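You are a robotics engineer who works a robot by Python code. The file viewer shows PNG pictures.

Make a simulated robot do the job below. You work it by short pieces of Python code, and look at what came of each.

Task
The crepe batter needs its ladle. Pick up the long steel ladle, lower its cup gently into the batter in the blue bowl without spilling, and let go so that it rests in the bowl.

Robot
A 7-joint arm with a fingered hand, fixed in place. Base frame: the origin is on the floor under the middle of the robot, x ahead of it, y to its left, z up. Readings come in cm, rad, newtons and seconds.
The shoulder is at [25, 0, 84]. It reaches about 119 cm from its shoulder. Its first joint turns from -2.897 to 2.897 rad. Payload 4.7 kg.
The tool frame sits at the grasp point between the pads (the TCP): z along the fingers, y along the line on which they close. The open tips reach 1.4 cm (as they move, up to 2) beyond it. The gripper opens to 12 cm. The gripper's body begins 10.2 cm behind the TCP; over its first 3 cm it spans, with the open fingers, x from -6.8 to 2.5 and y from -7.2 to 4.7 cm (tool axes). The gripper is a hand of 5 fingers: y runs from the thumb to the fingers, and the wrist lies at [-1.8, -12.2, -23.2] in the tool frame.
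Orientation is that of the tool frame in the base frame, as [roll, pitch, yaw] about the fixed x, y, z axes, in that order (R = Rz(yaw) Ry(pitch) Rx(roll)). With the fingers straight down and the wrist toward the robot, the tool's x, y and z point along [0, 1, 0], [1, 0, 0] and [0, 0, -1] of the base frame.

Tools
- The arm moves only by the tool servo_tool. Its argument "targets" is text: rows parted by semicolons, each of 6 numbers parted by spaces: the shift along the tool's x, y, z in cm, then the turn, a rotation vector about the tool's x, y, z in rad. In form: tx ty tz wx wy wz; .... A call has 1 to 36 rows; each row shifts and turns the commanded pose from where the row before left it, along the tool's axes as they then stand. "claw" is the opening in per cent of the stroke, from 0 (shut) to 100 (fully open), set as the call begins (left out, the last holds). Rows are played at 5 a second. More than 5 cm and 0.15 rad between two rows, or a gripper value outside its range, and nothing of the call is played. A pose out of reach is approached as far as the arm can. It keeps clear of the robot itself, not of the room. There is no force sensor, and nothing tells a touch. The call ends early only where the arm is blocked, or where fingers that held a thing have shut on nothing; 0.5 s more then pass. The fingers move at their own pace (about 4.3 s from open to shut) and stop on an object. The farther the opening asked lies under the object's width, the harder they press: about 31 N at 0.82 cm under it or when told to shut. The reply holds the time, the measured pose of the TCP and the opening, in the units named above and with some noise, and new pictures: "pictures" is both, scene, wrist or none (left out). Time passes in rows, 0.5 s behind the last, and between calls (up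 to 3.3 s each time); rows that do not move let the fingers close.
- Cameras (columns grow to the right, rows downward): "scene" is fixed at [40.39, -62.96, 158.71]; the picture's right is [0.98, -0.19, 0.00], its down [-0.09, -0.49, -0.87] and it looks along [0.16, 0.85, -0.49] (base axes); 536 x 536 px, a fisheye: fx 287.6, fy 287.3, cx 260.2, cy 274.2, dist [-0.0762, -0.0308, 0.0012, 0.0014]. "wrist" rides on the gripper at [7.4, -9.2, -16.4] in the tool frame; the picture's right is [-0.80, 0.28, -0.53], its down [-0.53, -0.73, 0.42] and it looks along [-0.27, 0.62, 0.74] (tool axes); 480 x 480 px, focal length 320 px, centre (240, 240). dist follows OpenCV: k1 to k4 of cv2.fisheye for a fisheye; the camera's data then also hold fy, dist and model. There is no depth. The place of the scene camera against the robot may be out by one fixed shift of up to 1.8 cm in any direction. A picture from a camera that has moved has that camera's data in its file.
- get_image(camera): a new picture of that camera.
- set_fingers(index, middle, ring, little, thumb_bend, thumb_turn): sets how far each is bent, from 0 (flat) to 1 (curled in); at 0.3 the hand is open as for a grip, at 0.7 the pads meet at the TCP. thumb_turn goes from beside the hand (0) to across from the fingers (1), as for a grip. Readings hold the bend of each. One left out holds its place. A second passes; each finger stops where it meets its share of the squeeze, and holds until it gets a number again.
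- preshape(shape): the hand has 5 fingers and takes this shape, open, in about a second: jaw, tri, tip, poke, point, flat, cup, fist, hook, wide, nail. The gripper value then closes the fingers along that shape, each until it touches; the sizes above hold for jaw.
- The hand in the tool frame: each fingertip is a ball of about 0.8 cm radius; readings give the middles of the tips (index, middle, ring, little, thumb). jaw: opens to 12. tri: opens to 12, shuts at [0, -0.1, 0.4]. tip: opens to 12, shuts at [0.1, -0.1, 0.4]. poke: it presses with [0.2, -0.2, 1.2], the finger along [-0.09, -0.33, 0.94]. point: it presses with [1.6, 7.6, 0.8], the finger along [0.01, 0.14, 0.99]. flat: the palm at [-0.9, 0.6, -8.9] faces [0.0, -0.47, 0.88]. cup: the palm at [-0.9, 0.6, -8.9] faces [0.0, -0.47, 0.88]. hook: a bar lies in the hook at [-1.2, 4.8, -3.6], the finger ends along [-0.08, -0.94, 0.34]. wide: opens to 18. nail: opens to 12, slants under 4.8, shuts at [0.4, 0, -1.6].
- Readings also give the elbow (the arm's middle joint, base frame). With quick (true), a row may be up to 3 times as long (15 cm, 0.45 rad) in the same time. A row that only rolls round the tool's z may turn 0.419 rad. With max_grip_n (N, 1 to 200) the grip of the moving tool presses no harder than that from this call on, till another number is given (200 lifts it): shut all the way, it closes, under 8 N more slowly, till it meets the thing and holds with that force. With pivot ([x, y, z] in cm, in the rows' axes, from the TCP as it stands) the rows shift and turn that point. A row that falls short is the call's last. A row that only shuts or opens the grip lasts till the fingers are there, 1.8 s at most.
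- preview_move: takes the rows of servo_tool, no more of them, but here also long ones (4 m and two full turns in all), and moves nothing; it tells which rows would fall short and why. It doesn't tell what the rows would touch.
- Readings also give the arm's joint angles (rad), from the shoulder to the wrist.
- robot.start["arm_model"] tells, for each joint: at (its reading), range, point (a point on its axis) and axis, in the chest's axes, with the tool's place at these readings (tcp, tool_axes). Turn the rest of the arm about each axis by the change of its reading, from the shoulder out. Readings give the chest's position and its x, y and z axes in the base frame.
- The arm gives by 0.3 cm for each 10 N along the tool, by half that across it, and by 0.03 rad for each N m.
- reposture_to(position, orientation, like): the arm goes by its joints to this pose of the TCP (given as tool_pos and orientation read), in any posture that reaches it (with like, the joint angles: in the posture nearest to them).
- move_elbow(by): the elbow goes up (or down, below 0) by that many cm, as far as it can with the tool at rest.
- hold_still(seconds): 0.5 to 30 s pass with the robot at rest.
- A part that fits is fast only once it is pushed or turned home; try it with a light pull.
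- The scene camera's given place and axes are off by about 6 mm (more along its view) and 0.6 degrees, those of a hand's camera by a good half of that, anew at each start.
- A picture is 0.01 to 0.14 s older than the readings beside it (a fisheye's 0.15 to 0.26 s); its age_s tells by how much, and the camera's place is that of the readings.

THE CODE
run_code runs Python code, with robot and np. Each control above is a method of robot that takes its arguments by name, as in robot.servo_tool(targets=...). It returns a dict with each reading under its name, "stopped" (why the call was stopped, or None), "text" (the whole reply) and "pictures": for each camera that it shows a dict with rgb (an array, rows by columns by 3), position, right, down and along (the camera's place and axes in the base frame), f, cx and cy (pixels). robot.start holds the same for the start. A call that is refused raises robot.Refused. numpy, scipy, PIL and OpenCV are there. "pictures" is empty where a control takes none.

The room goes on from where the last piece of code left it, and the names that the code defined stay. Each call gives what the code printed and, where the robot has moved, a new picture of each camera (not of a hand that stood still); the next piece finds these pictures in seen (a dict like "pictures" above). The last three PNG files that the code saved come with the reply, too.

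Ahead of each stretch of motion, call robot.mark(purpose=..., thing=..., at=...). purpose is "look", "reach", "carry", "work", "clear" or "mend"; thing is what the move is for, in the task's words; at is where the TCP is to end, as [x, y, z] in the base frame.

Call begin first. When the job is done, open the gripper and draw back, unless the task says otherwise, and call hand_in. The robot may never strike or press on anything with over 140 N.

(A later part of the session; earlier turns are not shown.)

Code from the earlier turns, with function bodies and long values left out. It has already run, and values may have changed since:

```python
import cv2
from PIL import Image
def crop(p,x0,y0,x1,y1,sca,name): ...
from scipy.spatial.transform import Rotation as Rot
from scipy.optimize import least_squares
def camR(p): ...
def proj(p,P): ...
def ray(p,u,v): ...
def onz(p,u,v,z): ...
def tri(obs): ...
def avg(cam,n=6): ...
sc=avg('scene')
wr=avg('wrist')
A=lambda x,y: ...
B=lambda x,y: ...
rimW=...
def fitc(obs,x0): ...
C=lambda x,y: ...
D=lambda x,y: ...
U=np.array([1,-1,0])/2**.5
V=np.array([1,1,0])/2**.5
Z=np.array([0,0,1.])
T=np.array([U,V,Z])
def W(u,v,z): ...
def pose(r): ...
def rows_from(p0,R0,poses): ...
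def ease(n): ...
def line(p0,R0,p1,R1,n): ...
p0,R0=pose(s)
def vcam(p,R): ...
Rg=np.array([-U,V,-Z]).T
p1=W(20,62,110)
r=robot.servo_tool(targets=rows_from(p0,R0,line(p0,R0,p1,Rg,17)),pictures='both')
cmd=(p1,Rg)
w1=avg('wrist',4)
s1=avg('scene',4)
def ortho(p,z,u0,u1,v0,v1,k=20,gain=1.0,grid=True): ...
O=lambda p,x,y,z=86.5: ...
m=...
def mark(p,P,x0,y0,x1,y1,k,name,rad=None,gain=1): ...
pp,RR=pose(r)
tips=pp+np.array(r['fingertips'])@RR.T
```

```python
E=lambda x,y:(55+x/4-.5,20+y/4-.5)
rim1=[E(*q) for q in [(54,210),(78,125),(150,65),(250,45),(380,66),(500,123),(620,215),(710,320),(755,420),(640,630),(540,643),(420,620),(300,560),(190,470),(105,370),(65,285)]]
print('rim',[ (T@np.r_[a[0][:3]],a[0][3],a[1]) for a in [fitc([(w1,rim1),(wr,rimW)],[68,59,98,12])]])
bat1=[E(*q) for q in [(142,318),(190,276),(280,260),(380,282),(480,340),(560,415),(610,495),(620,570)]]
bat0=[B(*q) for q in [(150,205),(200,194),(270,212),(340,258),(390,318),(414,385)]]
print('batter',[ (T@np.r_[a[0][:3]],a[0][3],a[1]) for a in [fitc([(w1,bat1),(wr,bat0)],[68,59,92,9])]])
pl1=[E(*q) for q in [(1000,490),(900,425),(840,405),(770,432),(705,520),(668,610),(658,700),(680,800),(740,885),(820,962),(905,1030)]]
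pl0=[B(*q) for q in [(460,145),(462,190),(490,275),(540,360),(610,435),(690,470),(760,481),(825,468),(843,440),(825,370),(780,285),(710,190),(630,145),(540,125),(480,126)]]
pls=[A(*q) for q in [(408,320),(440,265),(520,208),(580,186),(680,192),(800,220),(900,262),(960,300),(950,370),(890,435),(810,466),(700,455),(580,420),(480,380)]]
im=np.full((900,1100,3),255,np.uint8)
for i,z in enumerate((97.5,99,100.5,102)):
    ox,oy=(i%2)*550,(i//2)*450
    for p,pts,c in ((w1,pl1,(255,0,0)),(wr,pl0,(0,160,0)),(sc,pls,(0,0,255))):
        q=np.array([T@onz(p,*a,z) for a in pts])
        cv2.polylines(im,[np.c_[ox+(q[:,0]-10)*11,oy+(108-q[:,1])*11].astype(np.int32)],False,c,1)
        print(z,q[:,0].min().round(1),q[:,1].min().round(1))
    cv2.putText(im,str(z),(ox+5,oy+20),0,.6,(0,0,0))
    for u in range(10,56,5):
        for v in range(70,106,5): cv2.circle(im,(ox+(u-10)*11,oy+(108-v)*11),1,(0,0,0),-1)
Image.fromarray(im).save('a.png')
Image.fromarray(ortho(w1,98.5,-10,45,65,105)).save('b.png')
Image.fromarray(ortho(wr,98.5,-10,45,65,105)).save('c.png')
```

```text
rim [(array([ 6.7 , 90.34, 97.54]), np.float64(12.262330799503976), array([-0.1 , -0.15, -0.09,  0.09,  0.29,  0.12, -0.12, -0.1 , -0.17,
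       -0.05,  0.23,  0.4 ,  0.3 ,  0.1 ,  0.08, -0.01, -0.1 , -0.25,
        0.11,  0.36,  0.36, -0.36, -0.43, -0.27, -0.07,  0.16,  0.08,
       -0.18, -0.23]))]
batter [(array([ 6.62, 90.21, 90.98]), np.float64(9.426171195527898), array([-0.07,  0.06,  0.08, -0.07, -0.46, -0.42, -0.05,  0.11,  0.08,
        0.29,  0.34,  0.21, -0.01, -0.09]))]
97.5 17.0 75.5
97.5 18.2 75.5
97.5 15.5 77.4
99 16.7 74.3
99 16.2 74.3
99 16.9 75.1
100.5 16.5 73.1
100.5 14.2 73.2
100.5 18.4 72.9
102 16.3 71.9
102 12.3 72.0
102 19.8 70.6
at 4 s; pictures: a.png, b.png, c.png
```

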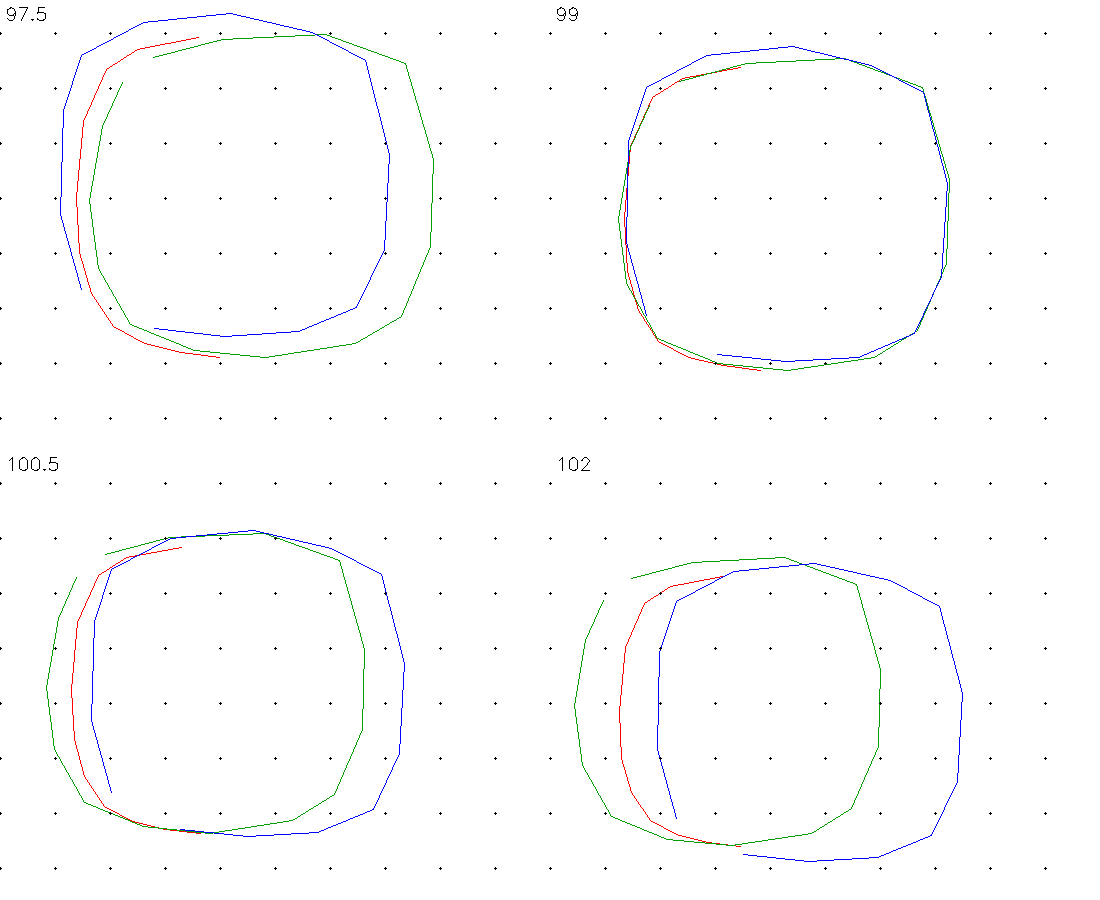

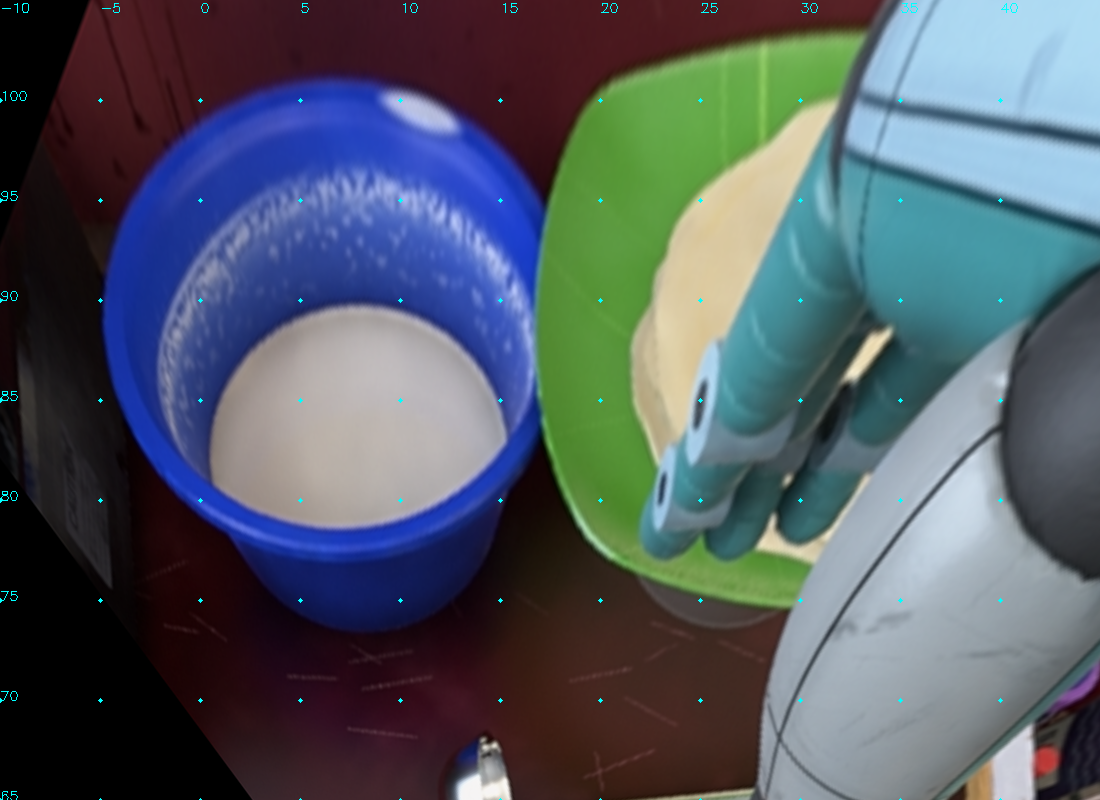

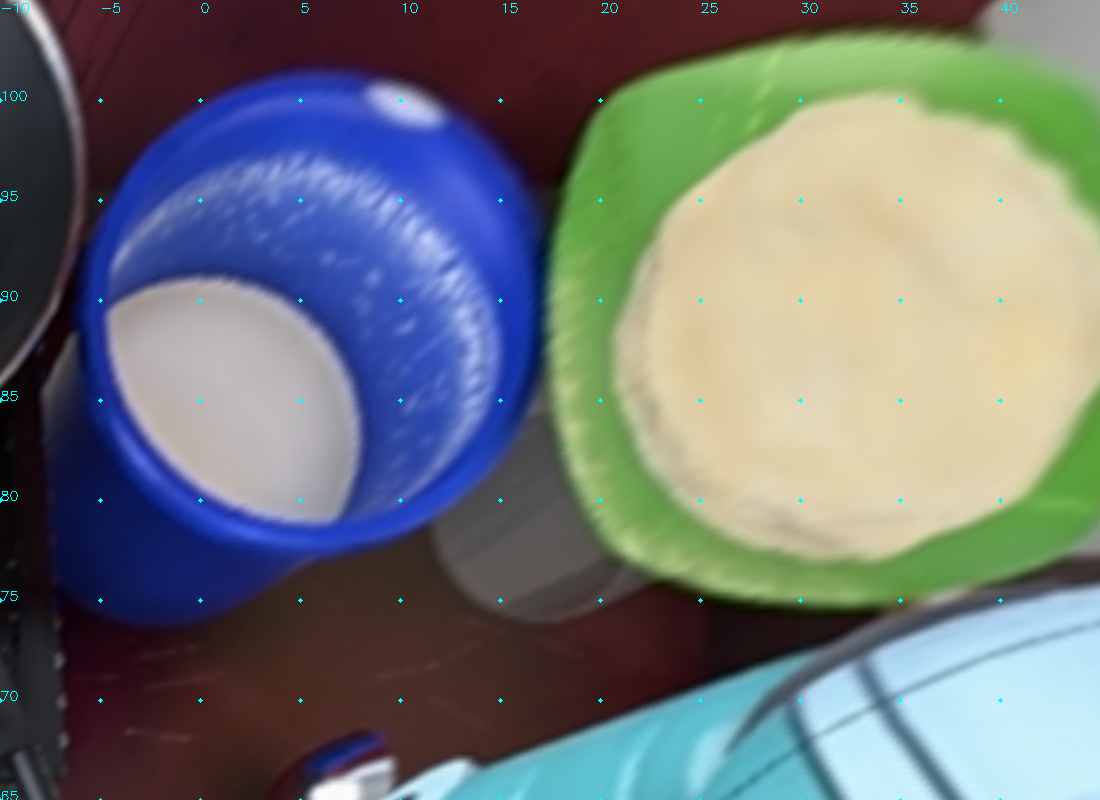

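```python
def Rtool(yaw,pitch,tilt):
    # yaw: heading of the handle's end from +u; pitch: handle end raised; tilt: wrist leaning back
    return Rot.from_rotvec(Z*np.radians(yaw)).as_matrix()@Rot.from_rotvec(-V*np.radians(pitch)).as_matrix()@Rot.from_rotvec(U*np.radians(tilt)).as_matrix()@Rg
R2=Rtool(3.7,0,3); print(T@R2)
p2=W(25.3,67,94)
robot.mark(purpose='reach',thing='long steel ladle',at=W(25.5,69,88.8).tolist())
r=robot.servo_tool(targets=rows_from(*cmd,line(*cmd,p2,R2,14)),claw=33,pictures='both')
print(r['text']); cmd=(p2,R2)
w2=avg('wrist',4); s2=avg('scene',4)
pp,RR=pose(r); tips=pp+np.array(r['fingertips'])@RR.T; print(tips@T.T)
mark(w2,tips,0,0,480,480,2,'a.png',0.8)
Image.fromarray(np.vstack([ortho(w1,87.4,10,45,62,78,k=30,gain=1.3),ortho(w2,87.4,10,45,62,78,k=30,gain=1.3)])).save('b.png')
mark(s2,tips,240,240,330,330,10,'c.png',0.8)
```

```text
[[-1.   -0.06 -0.  ]
 [-0.06  1.    0.05]
 [-0.    0.05 -1.  ]]
time_s: 7.3
tool_pos: [65.13, 29.36, 94.14]
orientation: [3.088, -0.005, 2.413]
gripper_width: 3.84
shape: jaw
bend: [0.57, 0.57, 0.57, 0.56, 0.58, 1.0]
fingertips: [[0.71, 2.88, 0.53], [-1.27, 2.79, 0.39], [-3.29, 2.89, -0.03], [-5.13, 3.15, -1.4], [0.03, -2.86, 0.38]]
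joint angles: [-0.504, -0.304, 0.29, 2.035, 0.475, 0.499, -0.684]
elbow: [21.87, -1.84, 131.56]
joints allow a turn about the tool's z of: [0.0, -2.618]
chest position: [24.99, -0.09, 83.87]
chest axes: [[1.0, 0.0, -0.0001], [0.0, 1.0, 0.0], [0.0001, 0.0, 1.0]]
[[24.42 69.67 93.77]
 [26.4  69.69 93.89]
 [28.42 69.88 94.31]
 [30.25 70.17 95.68]
 [25.42 63.98 93.61]]
at 7 s; pictures: scene, wrist, a.png, b.png, c.png
```

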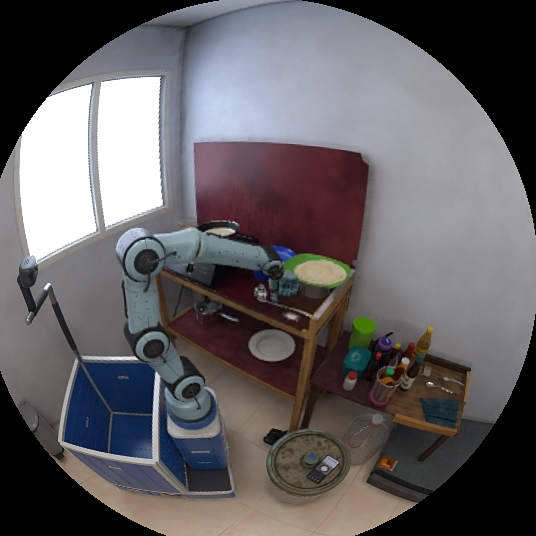

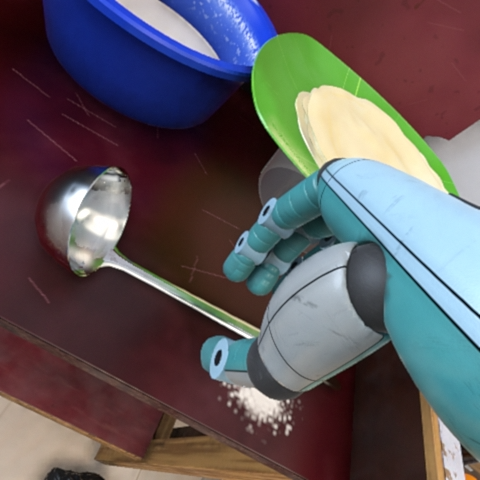

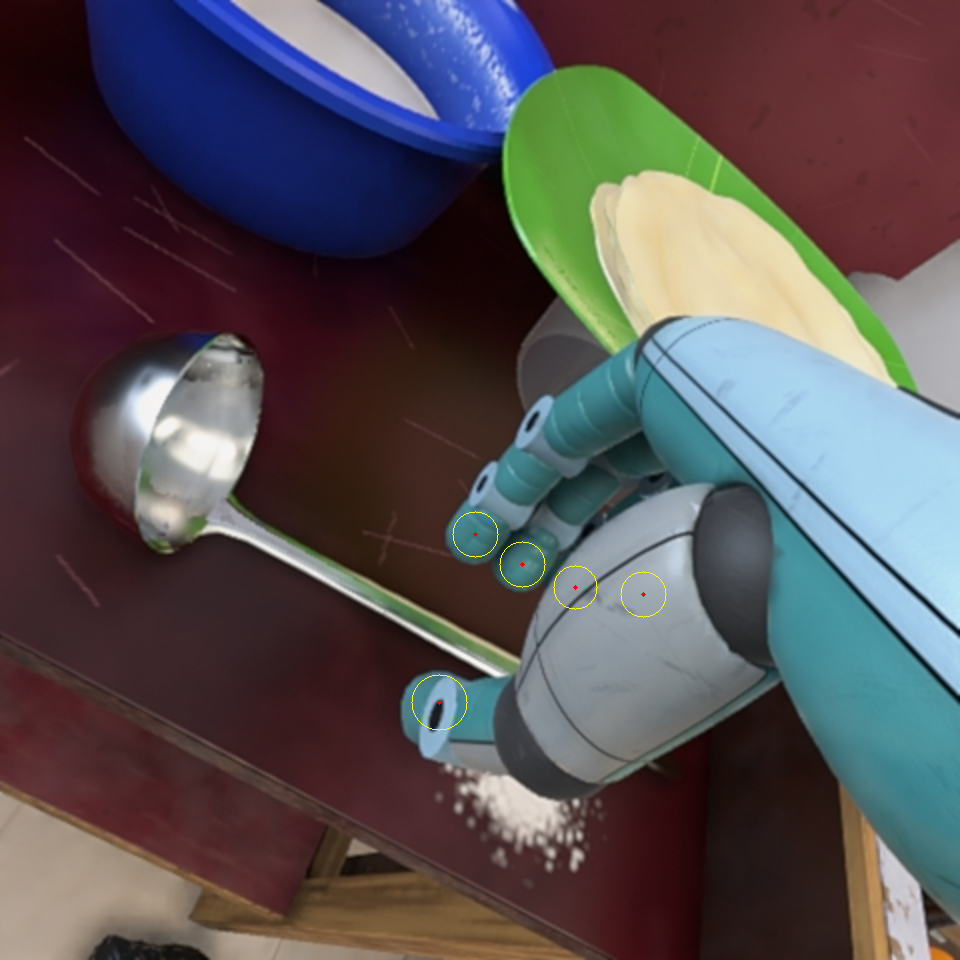

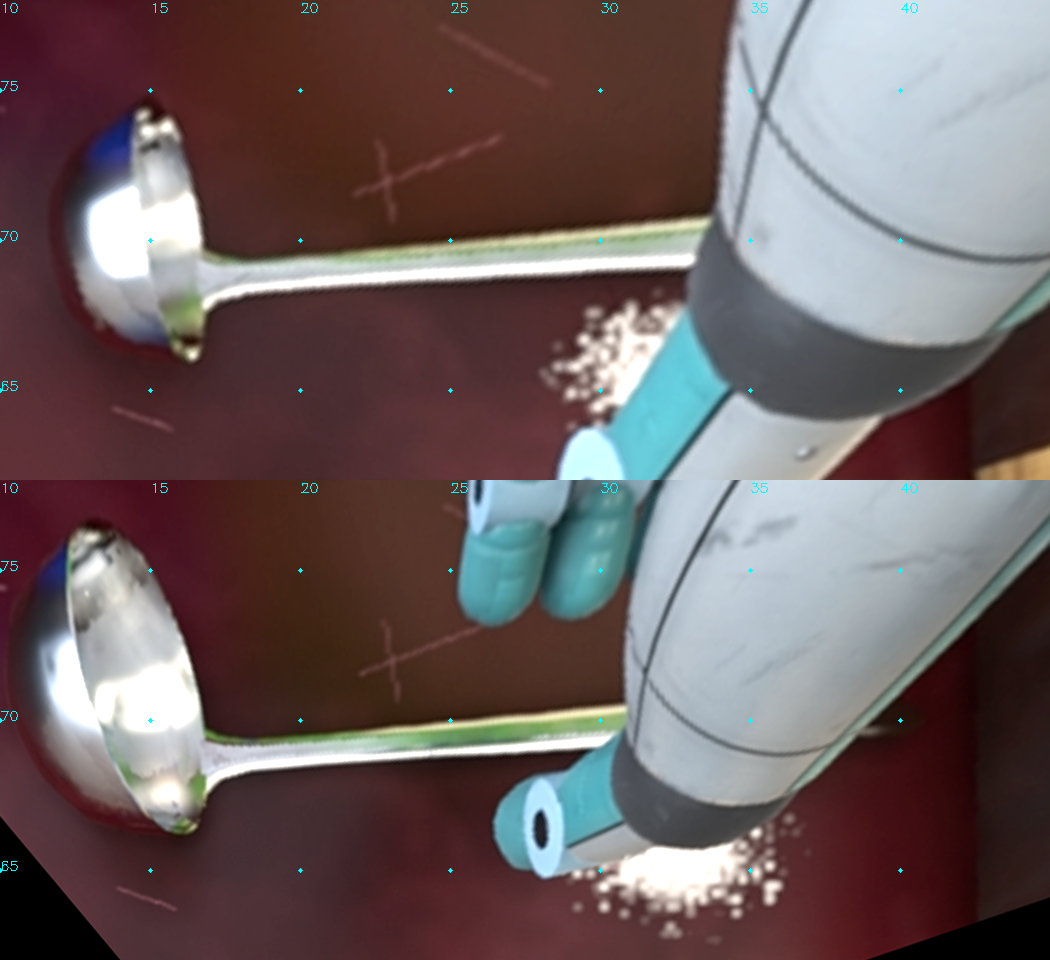

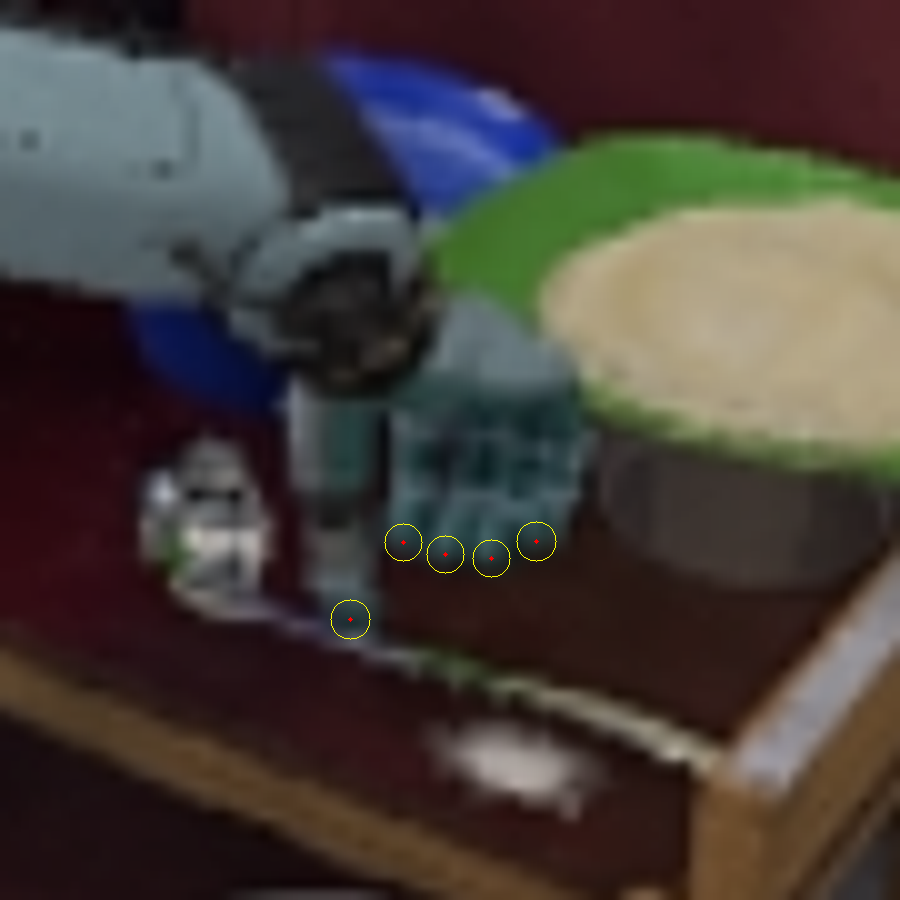

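```python
from scipy.ndimage import gaussian_filter as gf
def patch(p,u,v,hu,hv,z=87.4,k=30):
    g=ortho(p,z,u-hu,u+hu-1e-6,v-hv+1e-6,v+hv,k=k,grid=False).astype(np.float32).mean(2); return gf(g,2)-gf(g,8)
def shift(pa,pb,u,v,hu,hv,m=0.5):
    a=patch(pa,u,v,hu,hv); b=patch(pb,u,v,hu+m,hv+m)
    c=cv2.matchTemplate(b,a,cv2.TM_CCOEFF_NORMED); j,i=np.unravel_index(c.argmax(),c.shape)
    f=lambda l,m_,r_:0.5*(l-r_)/(l-2*m_+r_)
    try: return np.array([(i+f(*c[j,i-1:i+2]))/30-m,-((j+f(*c[j-1:j+2,i]))/30-m)]),c.max()
    except Exception: return np.zeros(2),0
feats=[(22.9,72,1.5,1.4),(14.7,64,1.4,.7),(8.5,67.2,1,2.7),(7.7,74.7,2.7,.8),(7.5,79.5,3,1.8),(18.2,83.6,1.5,1.2),(22.3,78.6,1.6,.8)]
M=[]
for f_ in feats:
    d,c=shift(w1,w2,*f_); a=proj(w1,W(f_[0],f_[1],87.4))[0]; b=proj(w2,W(f_[0]+d[0],f_[1]+d[1],87.4))[0]
    X,e=tri([(w1,*a),(w2,*b)]); print(f_,d.round(3).tolist(),round(c,2),T@X,e); M.append((a,b,c))
c1=T@w1['position'];c2=T@w2['position'];print(c1,c2)
def edges(p,u):
    g=ortho(p,87.4,u-.4,u+.4,67.5,71.3,k=100,grid=False)[...,1].astype(float).mean(1); d=np.gradient(gf(g,2)); vs=71.3-np.arange(len(g))/100
    th=g[:20].mean()+25; idx=np.where(g>th)[0]
    i0=idx[0]-10+d[idx[0]-10:idx[0]+20].argmax(); i1=idx[-1]-30+d[idx[-1]-30:idx[-1]+10].argmin()
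    return np.array([vs[i0],vs[i1]])
for u in (17.5,19,21,24,25.5,27,28.5):
    e1=edges(w1,u);e2=edges(w2,u); par=(e2-c2[1])/(c2[2]-87.4)-(e1-c1[1])/(c1[2]-87.4)
    print(u,e1,e2,(e2-e1)/par)
crop(w2,20,150,270,350,4,'a.png'); mark(w2,[],270,340,370,420,10,'b.png',gain=2.5)
```

```text
(22.9, 72, 1.5, 1.4) [0.171, 0.014] 0.94 [23.07 72.21 87.05] [array([0.6, 0. ]), array([-0.9, -0.1])]
(14.7, 64, 1.4, 0.7) [0.145, 0.006] 0.96 [14.74 64.2  86.79] [array([ 0.1, -0.1]), array([-0.2,  0.2])]
(8.5, 67.2, 1, 2.7) [0.0, 0.0] 0 [ 8.5  67.19 87.41] [array([0., 0.]), array([-0.,  0.])]
(7.7, 74.7, 2.7, 0.8) [0.112, 0.074] 0.95 [ 7.71 74.85 87.23] [array([ 0.5, -0.2]), array([-0.7,  0.2])]
(7.5, 79.5, 3, 1.8) [0.129, 0.086] 0.91 [ 7.53 79.67 87.25] [array([ 0.5, -0.1]), array([-0.8,  0.1])]
(18.2, 83.6, 1.5, 1.2) [0.103, 0.105] 0.84 [18.25 83.6  87.44] [array([0.4, 0. ]), array([-0.6, -0. ])]
(22.3, 78.6, 1.6, 0.8) [0.137, 0.033] 0.91 [22.4  78.71 87.28] [array([0.4, 0.1]), array([-0.6, -0.1])]
[ 12.59  52.54 126.48] [ 18.68  56.31 110.1 ]
17.5 [69.46 68.06] [69.47 68.11] [0.07 0.41]
19 [69.3  68.32] [69.41 68.39] [0.74 0.55]
21 [69.49 68.48] [69.56 68.57] [0.47 0.68]
24 [69.82 68.68] [69.83 68.77] [0.07 0.66]
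25.5 [69.96 68.74] [69.98 68.86] [0.13 0.87]
27 [70.11 68.84] [70.14 67.51] [  0.19 -17.48]
28.5 [70.26 68.91] [70.28 67.51] [  0.12 -18.85]
at 7 s; pictures: a.png, b.png
```

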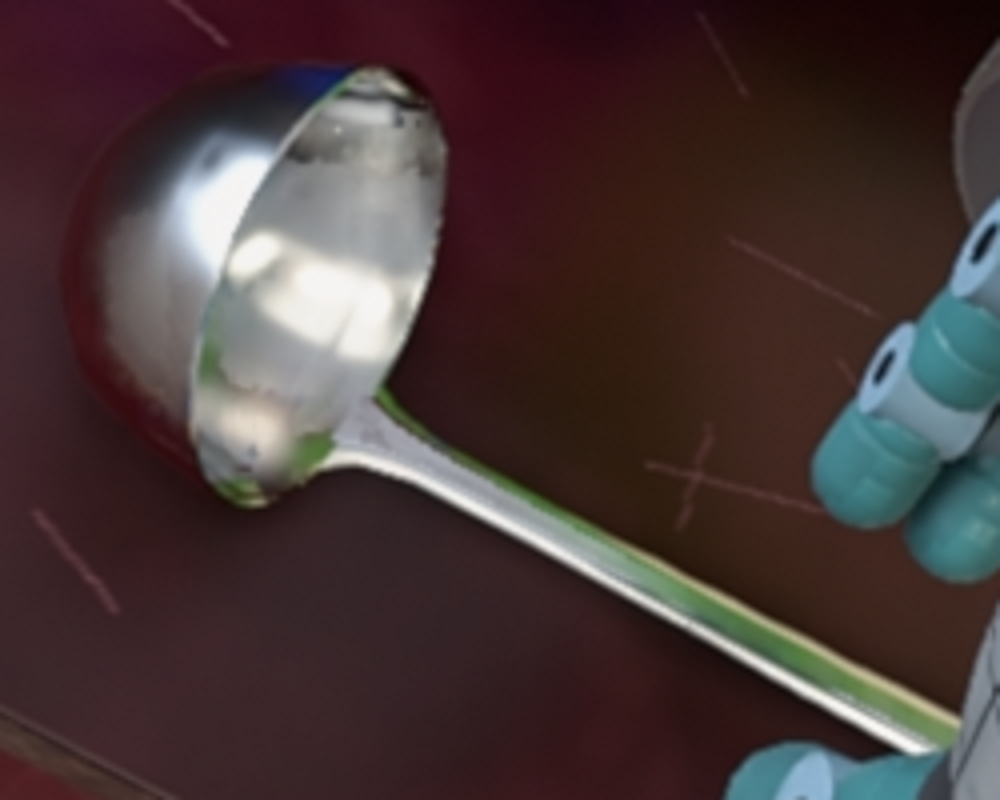

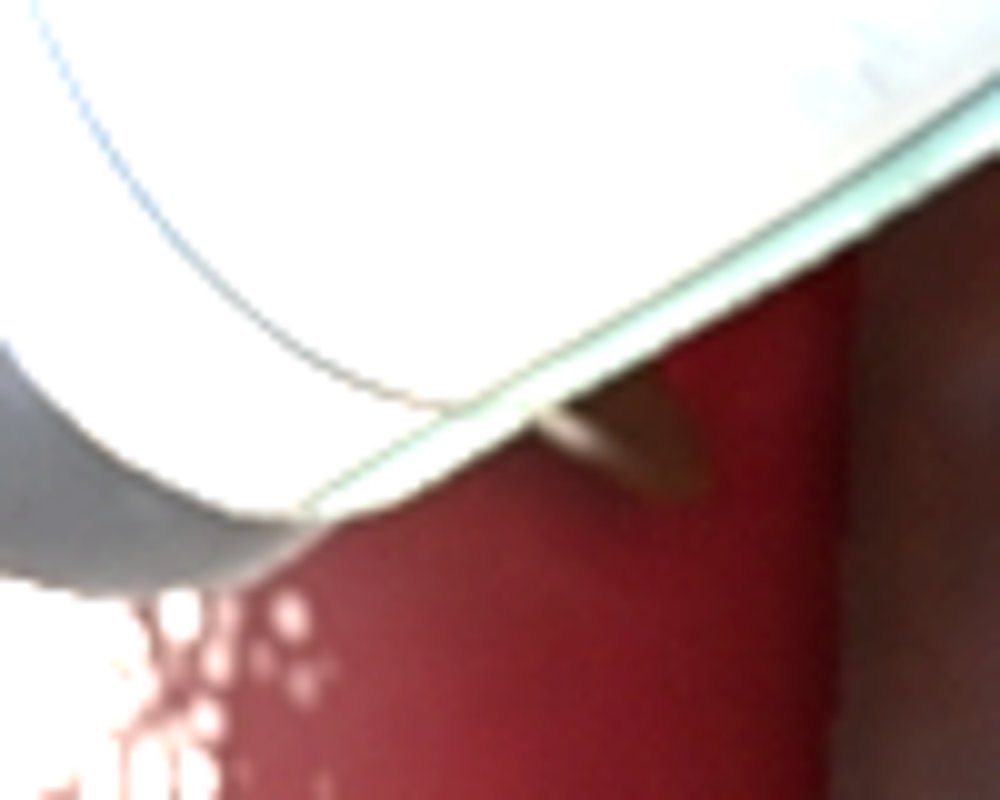

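```python
print('cam cmd',T@vcam(*cmd)['position'],'meas',c2)
g=robot.get_image(camera='wrist'); print(g['text'][:200])
# joint fit of the hand camera's mount
obs=[[(wr,O(wr,*a)),(w1,O(w1,*b))] for a,b in m]+[[(w1,a),(w2,b)] for a,b,c in M if c>.8]
def corr(p,x):
    Rc=camR(p); q=dict(p); q['position']=p['position']+Rc.T@x[:3]; a=Rot.from_rotvec(x[3:6]).as_matrix()@Rc
    q['right'],q['down'],q['along']=a; return q
def res(x):
    o=list(x[:3]/.25)+list(x[3:6]/.005)
    for (pa,a),(pb,b) in obs:
        o+=list((onz(corr(pa,x),*a,x[6])-onz(corr(pb,x),*b,x[6]))[:2]/(.25 if pa is wr else .06))
    return o
f=least_squares(res,[0]*6+[87.4]); xc=f.x; print(xc.round(4).tolist(),np.sqrt(np.diag(np.linalg.inv(f.jac.T@f.jac))),f.cost)
print('tips',proj(w2,tips)[[0,1,4]],proj(corr(w2,xc),tips)[[0,1,4]])
for p,vv in((w1,69.35),(w2,69.42)):
    print(T@onz(corr(p,xc),*proj(p,W(25.5,vv,87.4))[0],xc[6]+.6))
# cup rim
F=lambda x,y:(20+x/4-.5,150+y/4-.5); G=lambda x,y:(80+x/5-.5,220+y/5-.5)
cr2=[F(*q) for q in [(370,67),(310,115),(255,200),(212,295),(191,400),(205,470),(250,507),(305,480),(400,358),(432,270),(447,170),(428,100)]]
cr1=[G(*q) for q in [(325,163),(290,200),(255,275),(228,350),(210,430),(228,470),(262,438),(325,320),(345,250),(353,195)]]
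def circ(x,n=400):
    nn=Rot.from_euler('yz',[-x[3],x[4]]).as_matrix(); t=np.linspace(0,2*np.pi,n)
    return (x[:3]+x[5]*(np.outer(np.cos(t),nn[:,1])+np.outer(np.sin(t),nn[:,2])))@T
def res2(x):
    o=[]
    for p,pts in((w1,cr1),(w2,cr2)):
        q=proj(corr(p,xc),circ(x)).astype(np.float32)
        o+=[cv2.pointPolygonTest(q,(float(a),float(b)),True) for a,b in pts]
    return o
f=least_squares(res2,[15.5,68.5,91.3,.2,.05,3.9],diff_step=1e-3); cupx=f.x; print(cupx,f.fun)
pg=W(26.5,69.2,88.6); Rgr=Rtool(2.8,0,3)
ps=[(pg,Rgr),(W(25,66,96),Rgr),(W(18,70,110),Rtool(-20,15,3)),(W(9,86,110),Rtool(-58,35,3)),(W(9,86,95),Rtool(-58,33,3))]
print(robot.preview_move(targets=rows_from(*cmd,ps))['text'])
```

```text
cam cmd [ 18.59  56.43 109.79] meas [ 18.68  56.31 110.1 ]
taken
[0.0225, 0.0019, -0.0717, 0.0032, -0.0068, 0.0053, 87.5681] [0.21 0.23 0.23 0.   0.   0.   0.24] 6.268874948828861
tips [[237.13 266.92]
 [260.91 281.79]
 [219.33 350.86]] [[234.49 265.74]
 [258.11 280.67]
 [216.28 349.18]]
[25.67 69.03 88.17]
[25.53 69.   88.17]
[15.82 68.52 91.15  0.38  0.06  3.71] [ 0.16 -0.54  0.05 -0.01 -0.54 -0.22  0.17 -0.57 -0.33 -0.21 -1.22  0.25
  1.17  0.21 -0.59  0.21 -0.23  0.78 -0.35 -0.16 -0.19  1.09]
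every row is in reach
fingertips at the last pose, as now bent (base frame): [[70.0, 54.0, 94.4], [69.6, 52.4, 95.6], [69.4, 51.0, 97.0], [69.4, 50.2, 99.2], [64.3, 54.6, 94.7]]
at 7 s; pictures: scene, wrist
```

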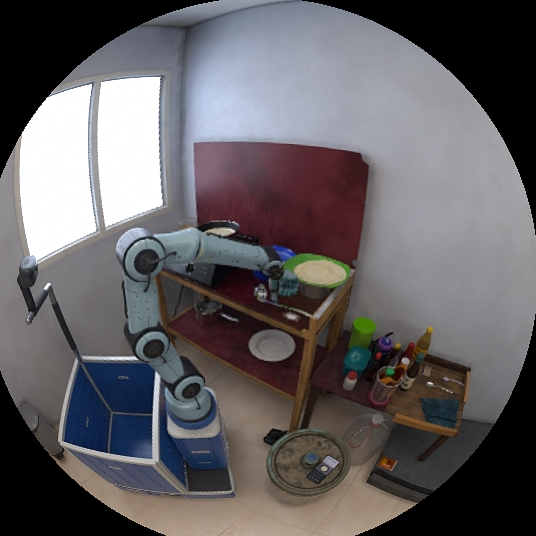

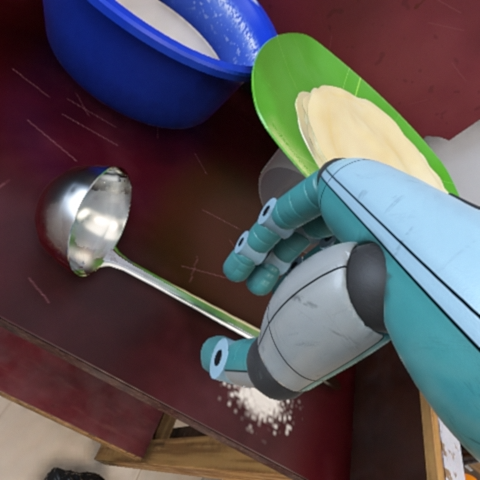

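```python
pg=W(26.6,69.15,88.68)
robot.mark(purpose='reach',thing='long steel ladle',at=pg.tolist())
r=robot.servo_tool(targets=rows_from(*cmd,line(*cmd,pg,Rgr,8)),claw=25,pictures='both')
print(r['text']); cmd=(pg,Rgr)
w3=corr(avg('wrist',3),xc); s3=avg('scene',3)
pp,RR=pose(r); tips=pp+np.array(r['fingertips'])@RR.T; print(T@pp,tips@T.T)
mark(w3,tips,0,0,480,480,2,'a.png',0.8)
Image.fromarray(np.vstack([ortho(corr(w2,xc),87.55,10,45,62,78,k=30,gain=1.3),ortho(w3,87.55,10,45,62,78,k=30,gain=1.3)])).save('b.png')
mark(s3,tips,240,240,330,330,10,'c.png',0.8)
```

```text
time_s: 9.5
tool_pos: [67.58, 29.93, 89.62]
orientation: [3.1, -0.001, 2.403]
gripper_width: 3.12
shape: jaw
bend: [0.6, 0.6, 0.6, 0.6, 0.59, 1.0]
fingertips: [[0.71, 2.24, 0.47], [-1.34, 2.38, 0.47], [-3.31, 2.41, 0.0], [-5.11, 2.66, -1.34], [0.23, -2.78, 0.37]]
joint angles: [-0.494, -0.25, 0.358, 2.018, 0.56, 0.412, -0.785]
elbow: [25.8, 0.32, 131.42]
joints allow a turn about the tool's z of: [0.0, -2.618]
chest position: [24.95, -0.1, 83.88]
chest axes: [[1.0, 0.0, 0.0004], [0.0, 1.0, 0.0002], [-0.0004, -0.0002, 1.0]]
[26.62 68.95 89.62] [[25.81 71.17 89.24]
 [27.85 71.41 89.25]
 [29.82 71.51 89.72]
 [31.61 71.79 91.06]
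 [26.52 66.18 89.13]]
at 9 s; pictures: scene, wrist, a.png, b.png, c.png
```

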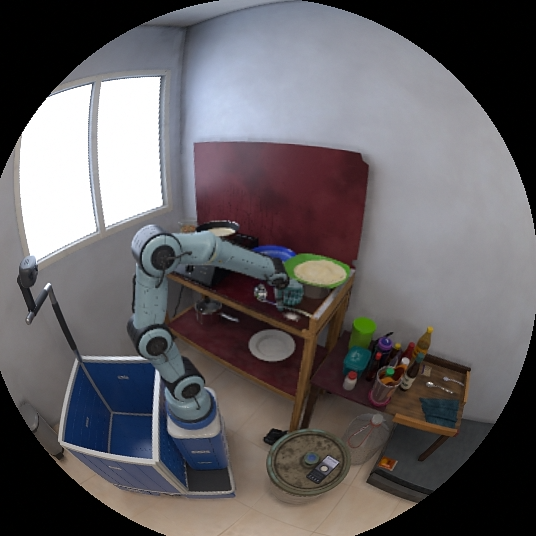

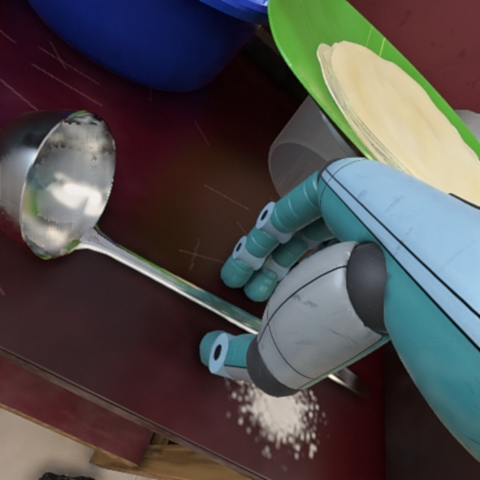

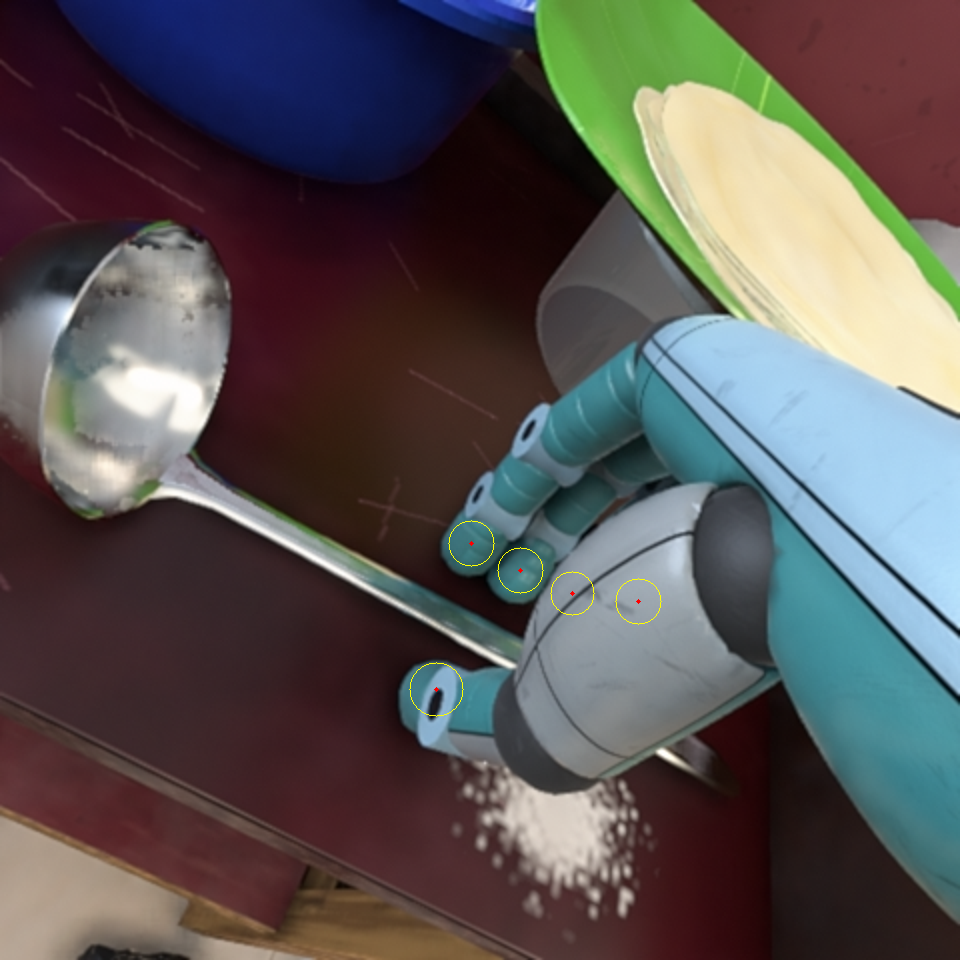

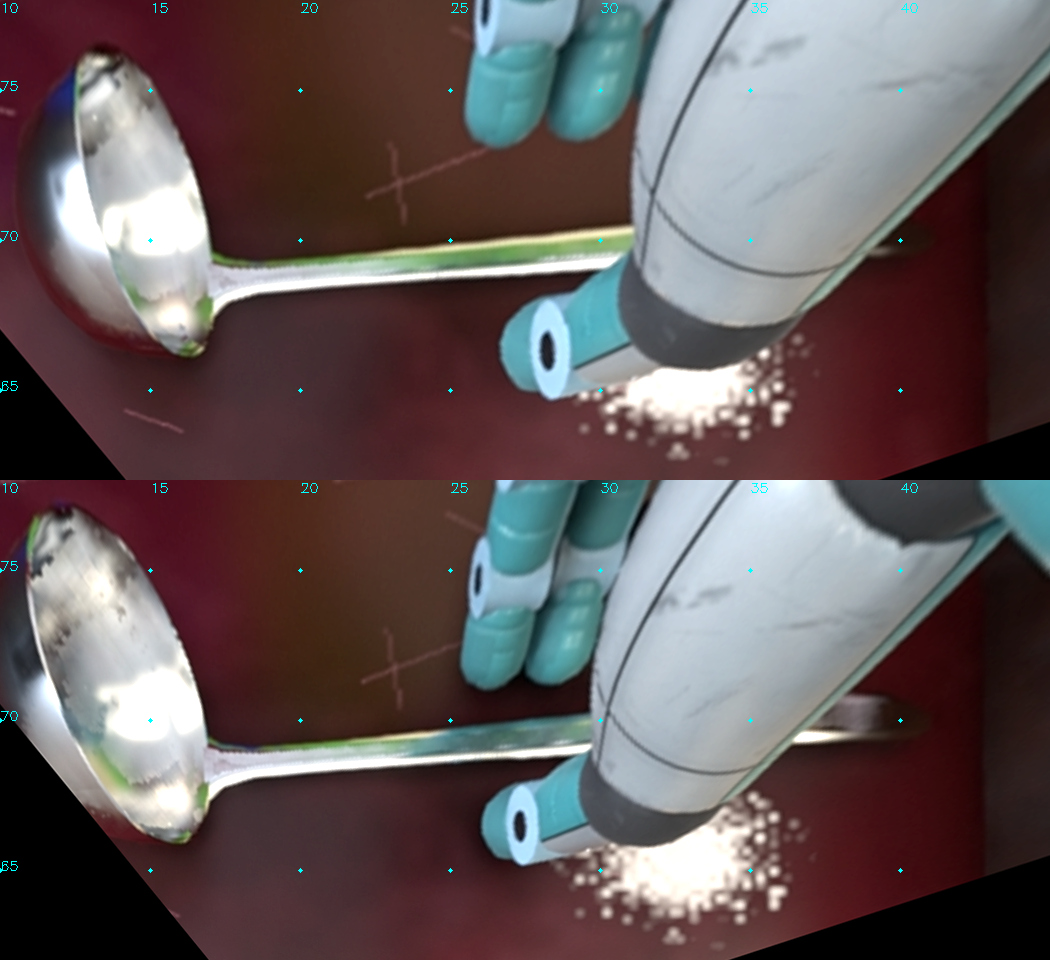

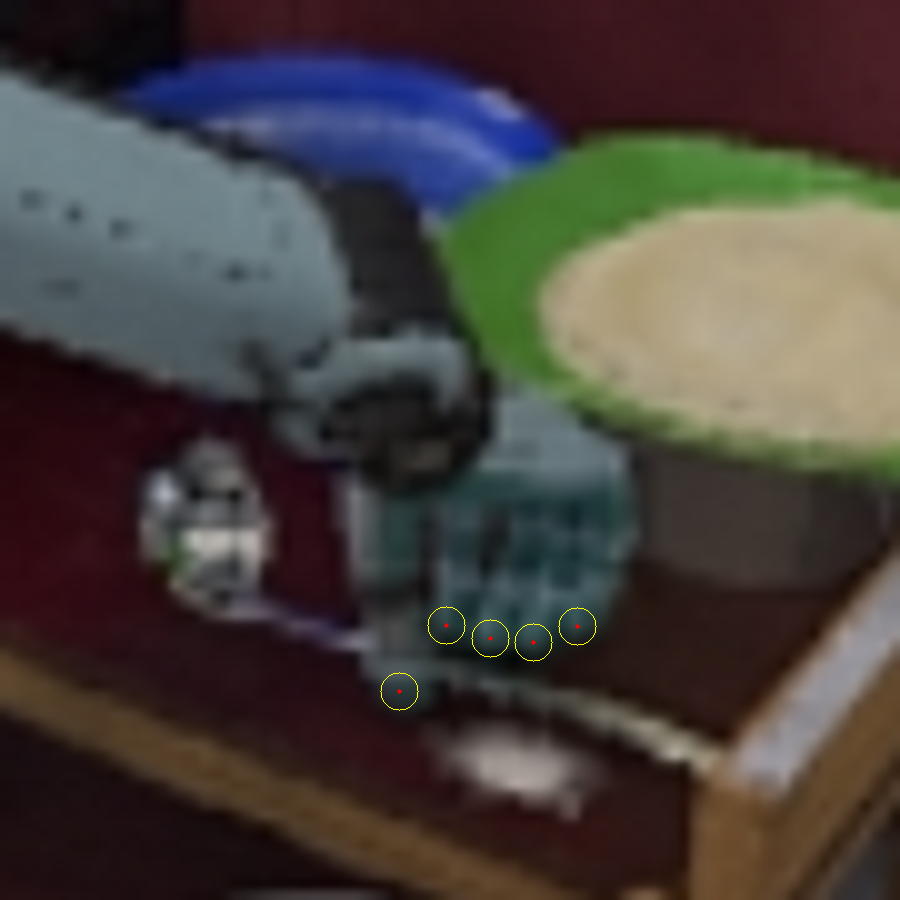

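```python
pg=W(26.6,69.05,89.42); Rgr=Rtool(2.8,0,1.8)
robot.mark(purpose='reach',thing='long steel ladle',at=pg.tolist())
r=robot.servo_tool(targets=rows_from(*cmd,line(*cmd,pg,Rgr,2)))
print(r['text']); cmd=(pg,Rgr)
w3=corr(avg('wrist',3),xc)
pp,RR=pose(r); tips=pp+np.array(r['fingertips'])@RR.T; print(T@pp,tips@T.T)
mark(w3,tips,140,200,400,420,4,'a.png',0.8,gain=1.5)
Image.fromarray(np.vstack([ortho(corr(w2,xc),87.55,10,45,62,78,k=30,gain=1.3),ortho(w3,87.55,10,45,62,78,k=30,gain=1.3)])).save('b.png')
```

```text
time_s: 10.6
tool_pos: [67.49, 29.77, 89.57]
orientation: [3.112, 0.002, 2.402]
gripper_width: 2.89
shape: jaw
bend: [0.6, 0.6, 0.6, 0.6, 0.6, 1.0]
fingertips: [[0.71, 2.24, 0.47], [-1.34, 2.38, 0.47], [-3.31, 2.41, 0.0], [-5.11, 2.66, -1.34], [-0.17, -2.18, 0.34]]
joint angles: [-0.497, -0.243, 0.347, 2.018, 0.525, 0.421, -0.75]
elbow: [25.85, 0.53, 131.61]
joints allow a turn about the tool's z of: [0.0, -2.618]
chest position: [24.99, -0.09, 83.87]
chest axes: [[1.0, 0.0, -0.0001], [0.0, 1.0, -0.0001], [0.0001, 0.0001, 1.0]]
[26.67 68.77 89.57] [[25.86 70.99 89.17]
 [27.9  71.22 89.17]
 [29.87 71.33 89.65]
 [31.65 71.62 91.  ]
 [26.94 66.61 89.17]]
at 11 s; pictures: scene, wrist, a.png, b.png
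```

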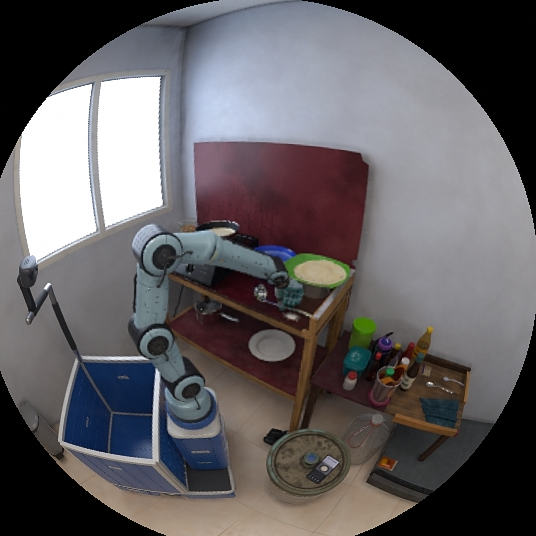

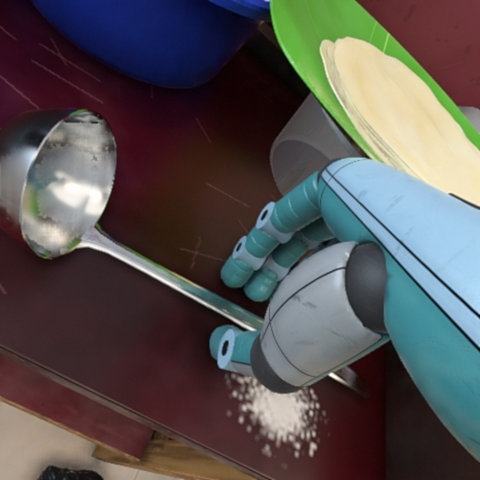

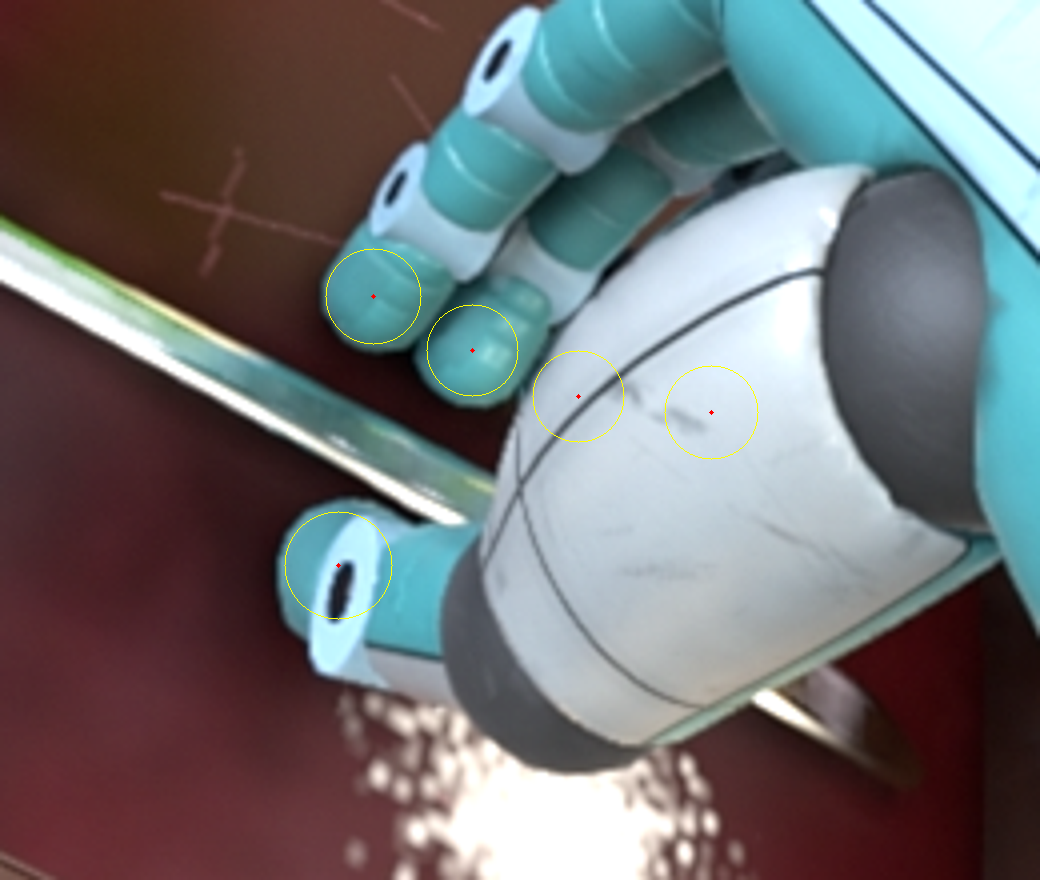

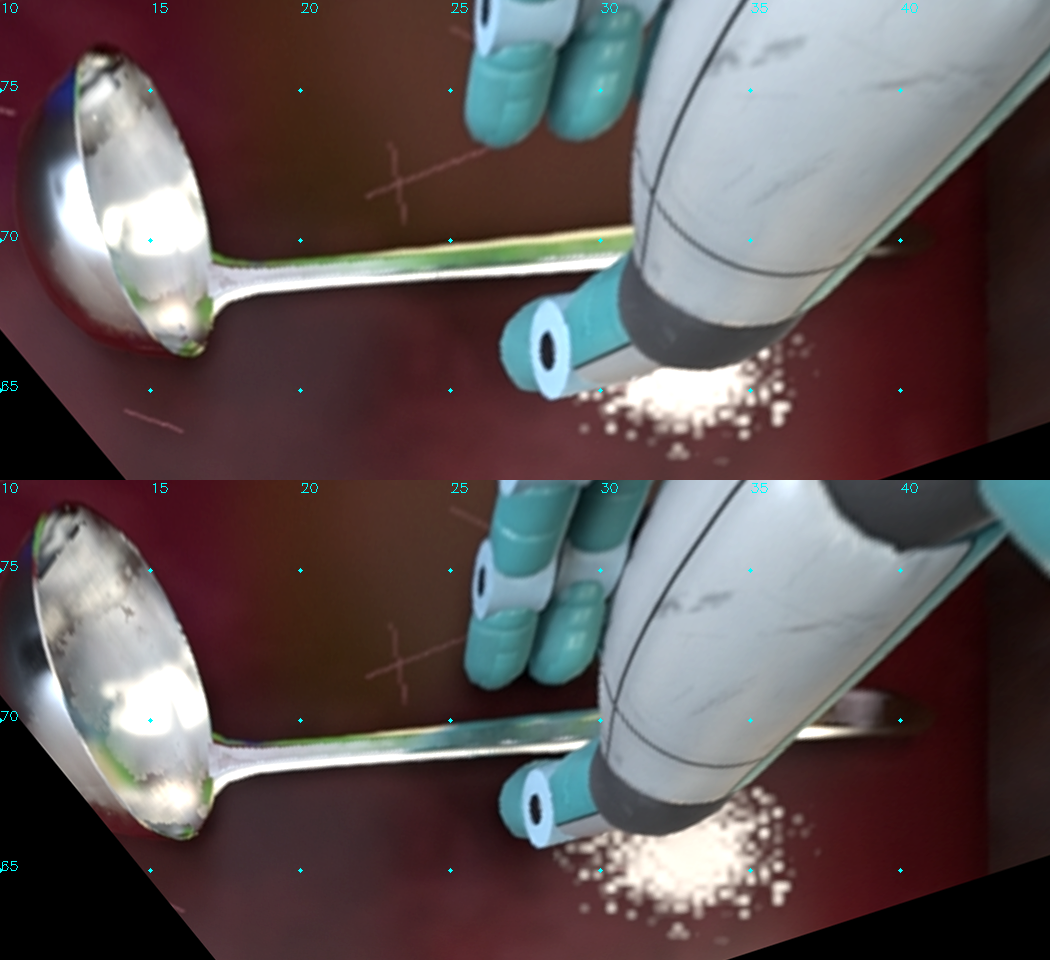

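```python
s3=avg('scene',6)
g=s1['rgb'][312:322,283:300,1].astype(float); g=np.clip(g-70,0,None); g[:2,9:]=0; g[2,13:]=0; g[3,15:]=0
print(g.astype(int)); yy,xx=np.mgrid[312:322,283:300]; print('flour scene',(g*xx).sum()/g.sum(),(g*yy).sum()/g.sum())
q=proj(w3,W(32.7,65.5,87.55))[0]
for z in (87.55,87.9,88.25): print(z,T@onz(w3,*q,z),proj(sc,onz(w3,*q,z)))
mark(s3,tips,255,280,310,325,18,'a.png',0.95,gain=2.2)
t2=W(0,0,0)+np.array([[24.42,69.67,93.77],[26.4,69.69,93.89],[28.42,69.88,94.31],[30.25,70.17,95.68],[25.42,63.98,93.61]])@T
mark(s2,t2,255,280,310,325,18,'b.png',0.95,gain=2.2)
```

```text
[[  0   0   0   0   0   0   0   0   0   0   0   0   0   0   0   0   0]
 [  0   0   0   1  18  28  36  31  17   0   0   0   0   0   0   0   0]
 [  0   0  11  32  50  65  69  64  52  31  28  30   0   0   0   0   0]
 [  0   0  24  54  78  97  95  93  92  80  73  66  48  25   3   0   0]
 [  0   0   1  29  61  96 101 103 104  98  94  88  76  49  20   0   0]
 [  0   0   0   0  31  76  87  96 104 104 101  95  80  47  16   0   0]
 [  0   0   0   0   0  23  46  73  98  99  95  84  59  22   0   0   0]
 [  0   0   0   0   0   0   0   0   0  32  42  37  22  19  10   0   0]
 [  0   0   0   0   0   0   0   0   0   0   0   0   0  11  13   0   0]
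 [  0   0   0   0   0   0   0   0   0   0   0   0   0   0   0   0   0]]
flour scene 291.1667937960844 316.1352657004831
87.55 [32.7  65.5  87.55] [[291.55 317.68]]
87.9 [32.45 65.37 87.9 ] [[290.9  316.95]]
88.25 [32.2  65.24 88.25] [[290.25 316.22]]
at 11 s; pictures: a.png, b.png
```

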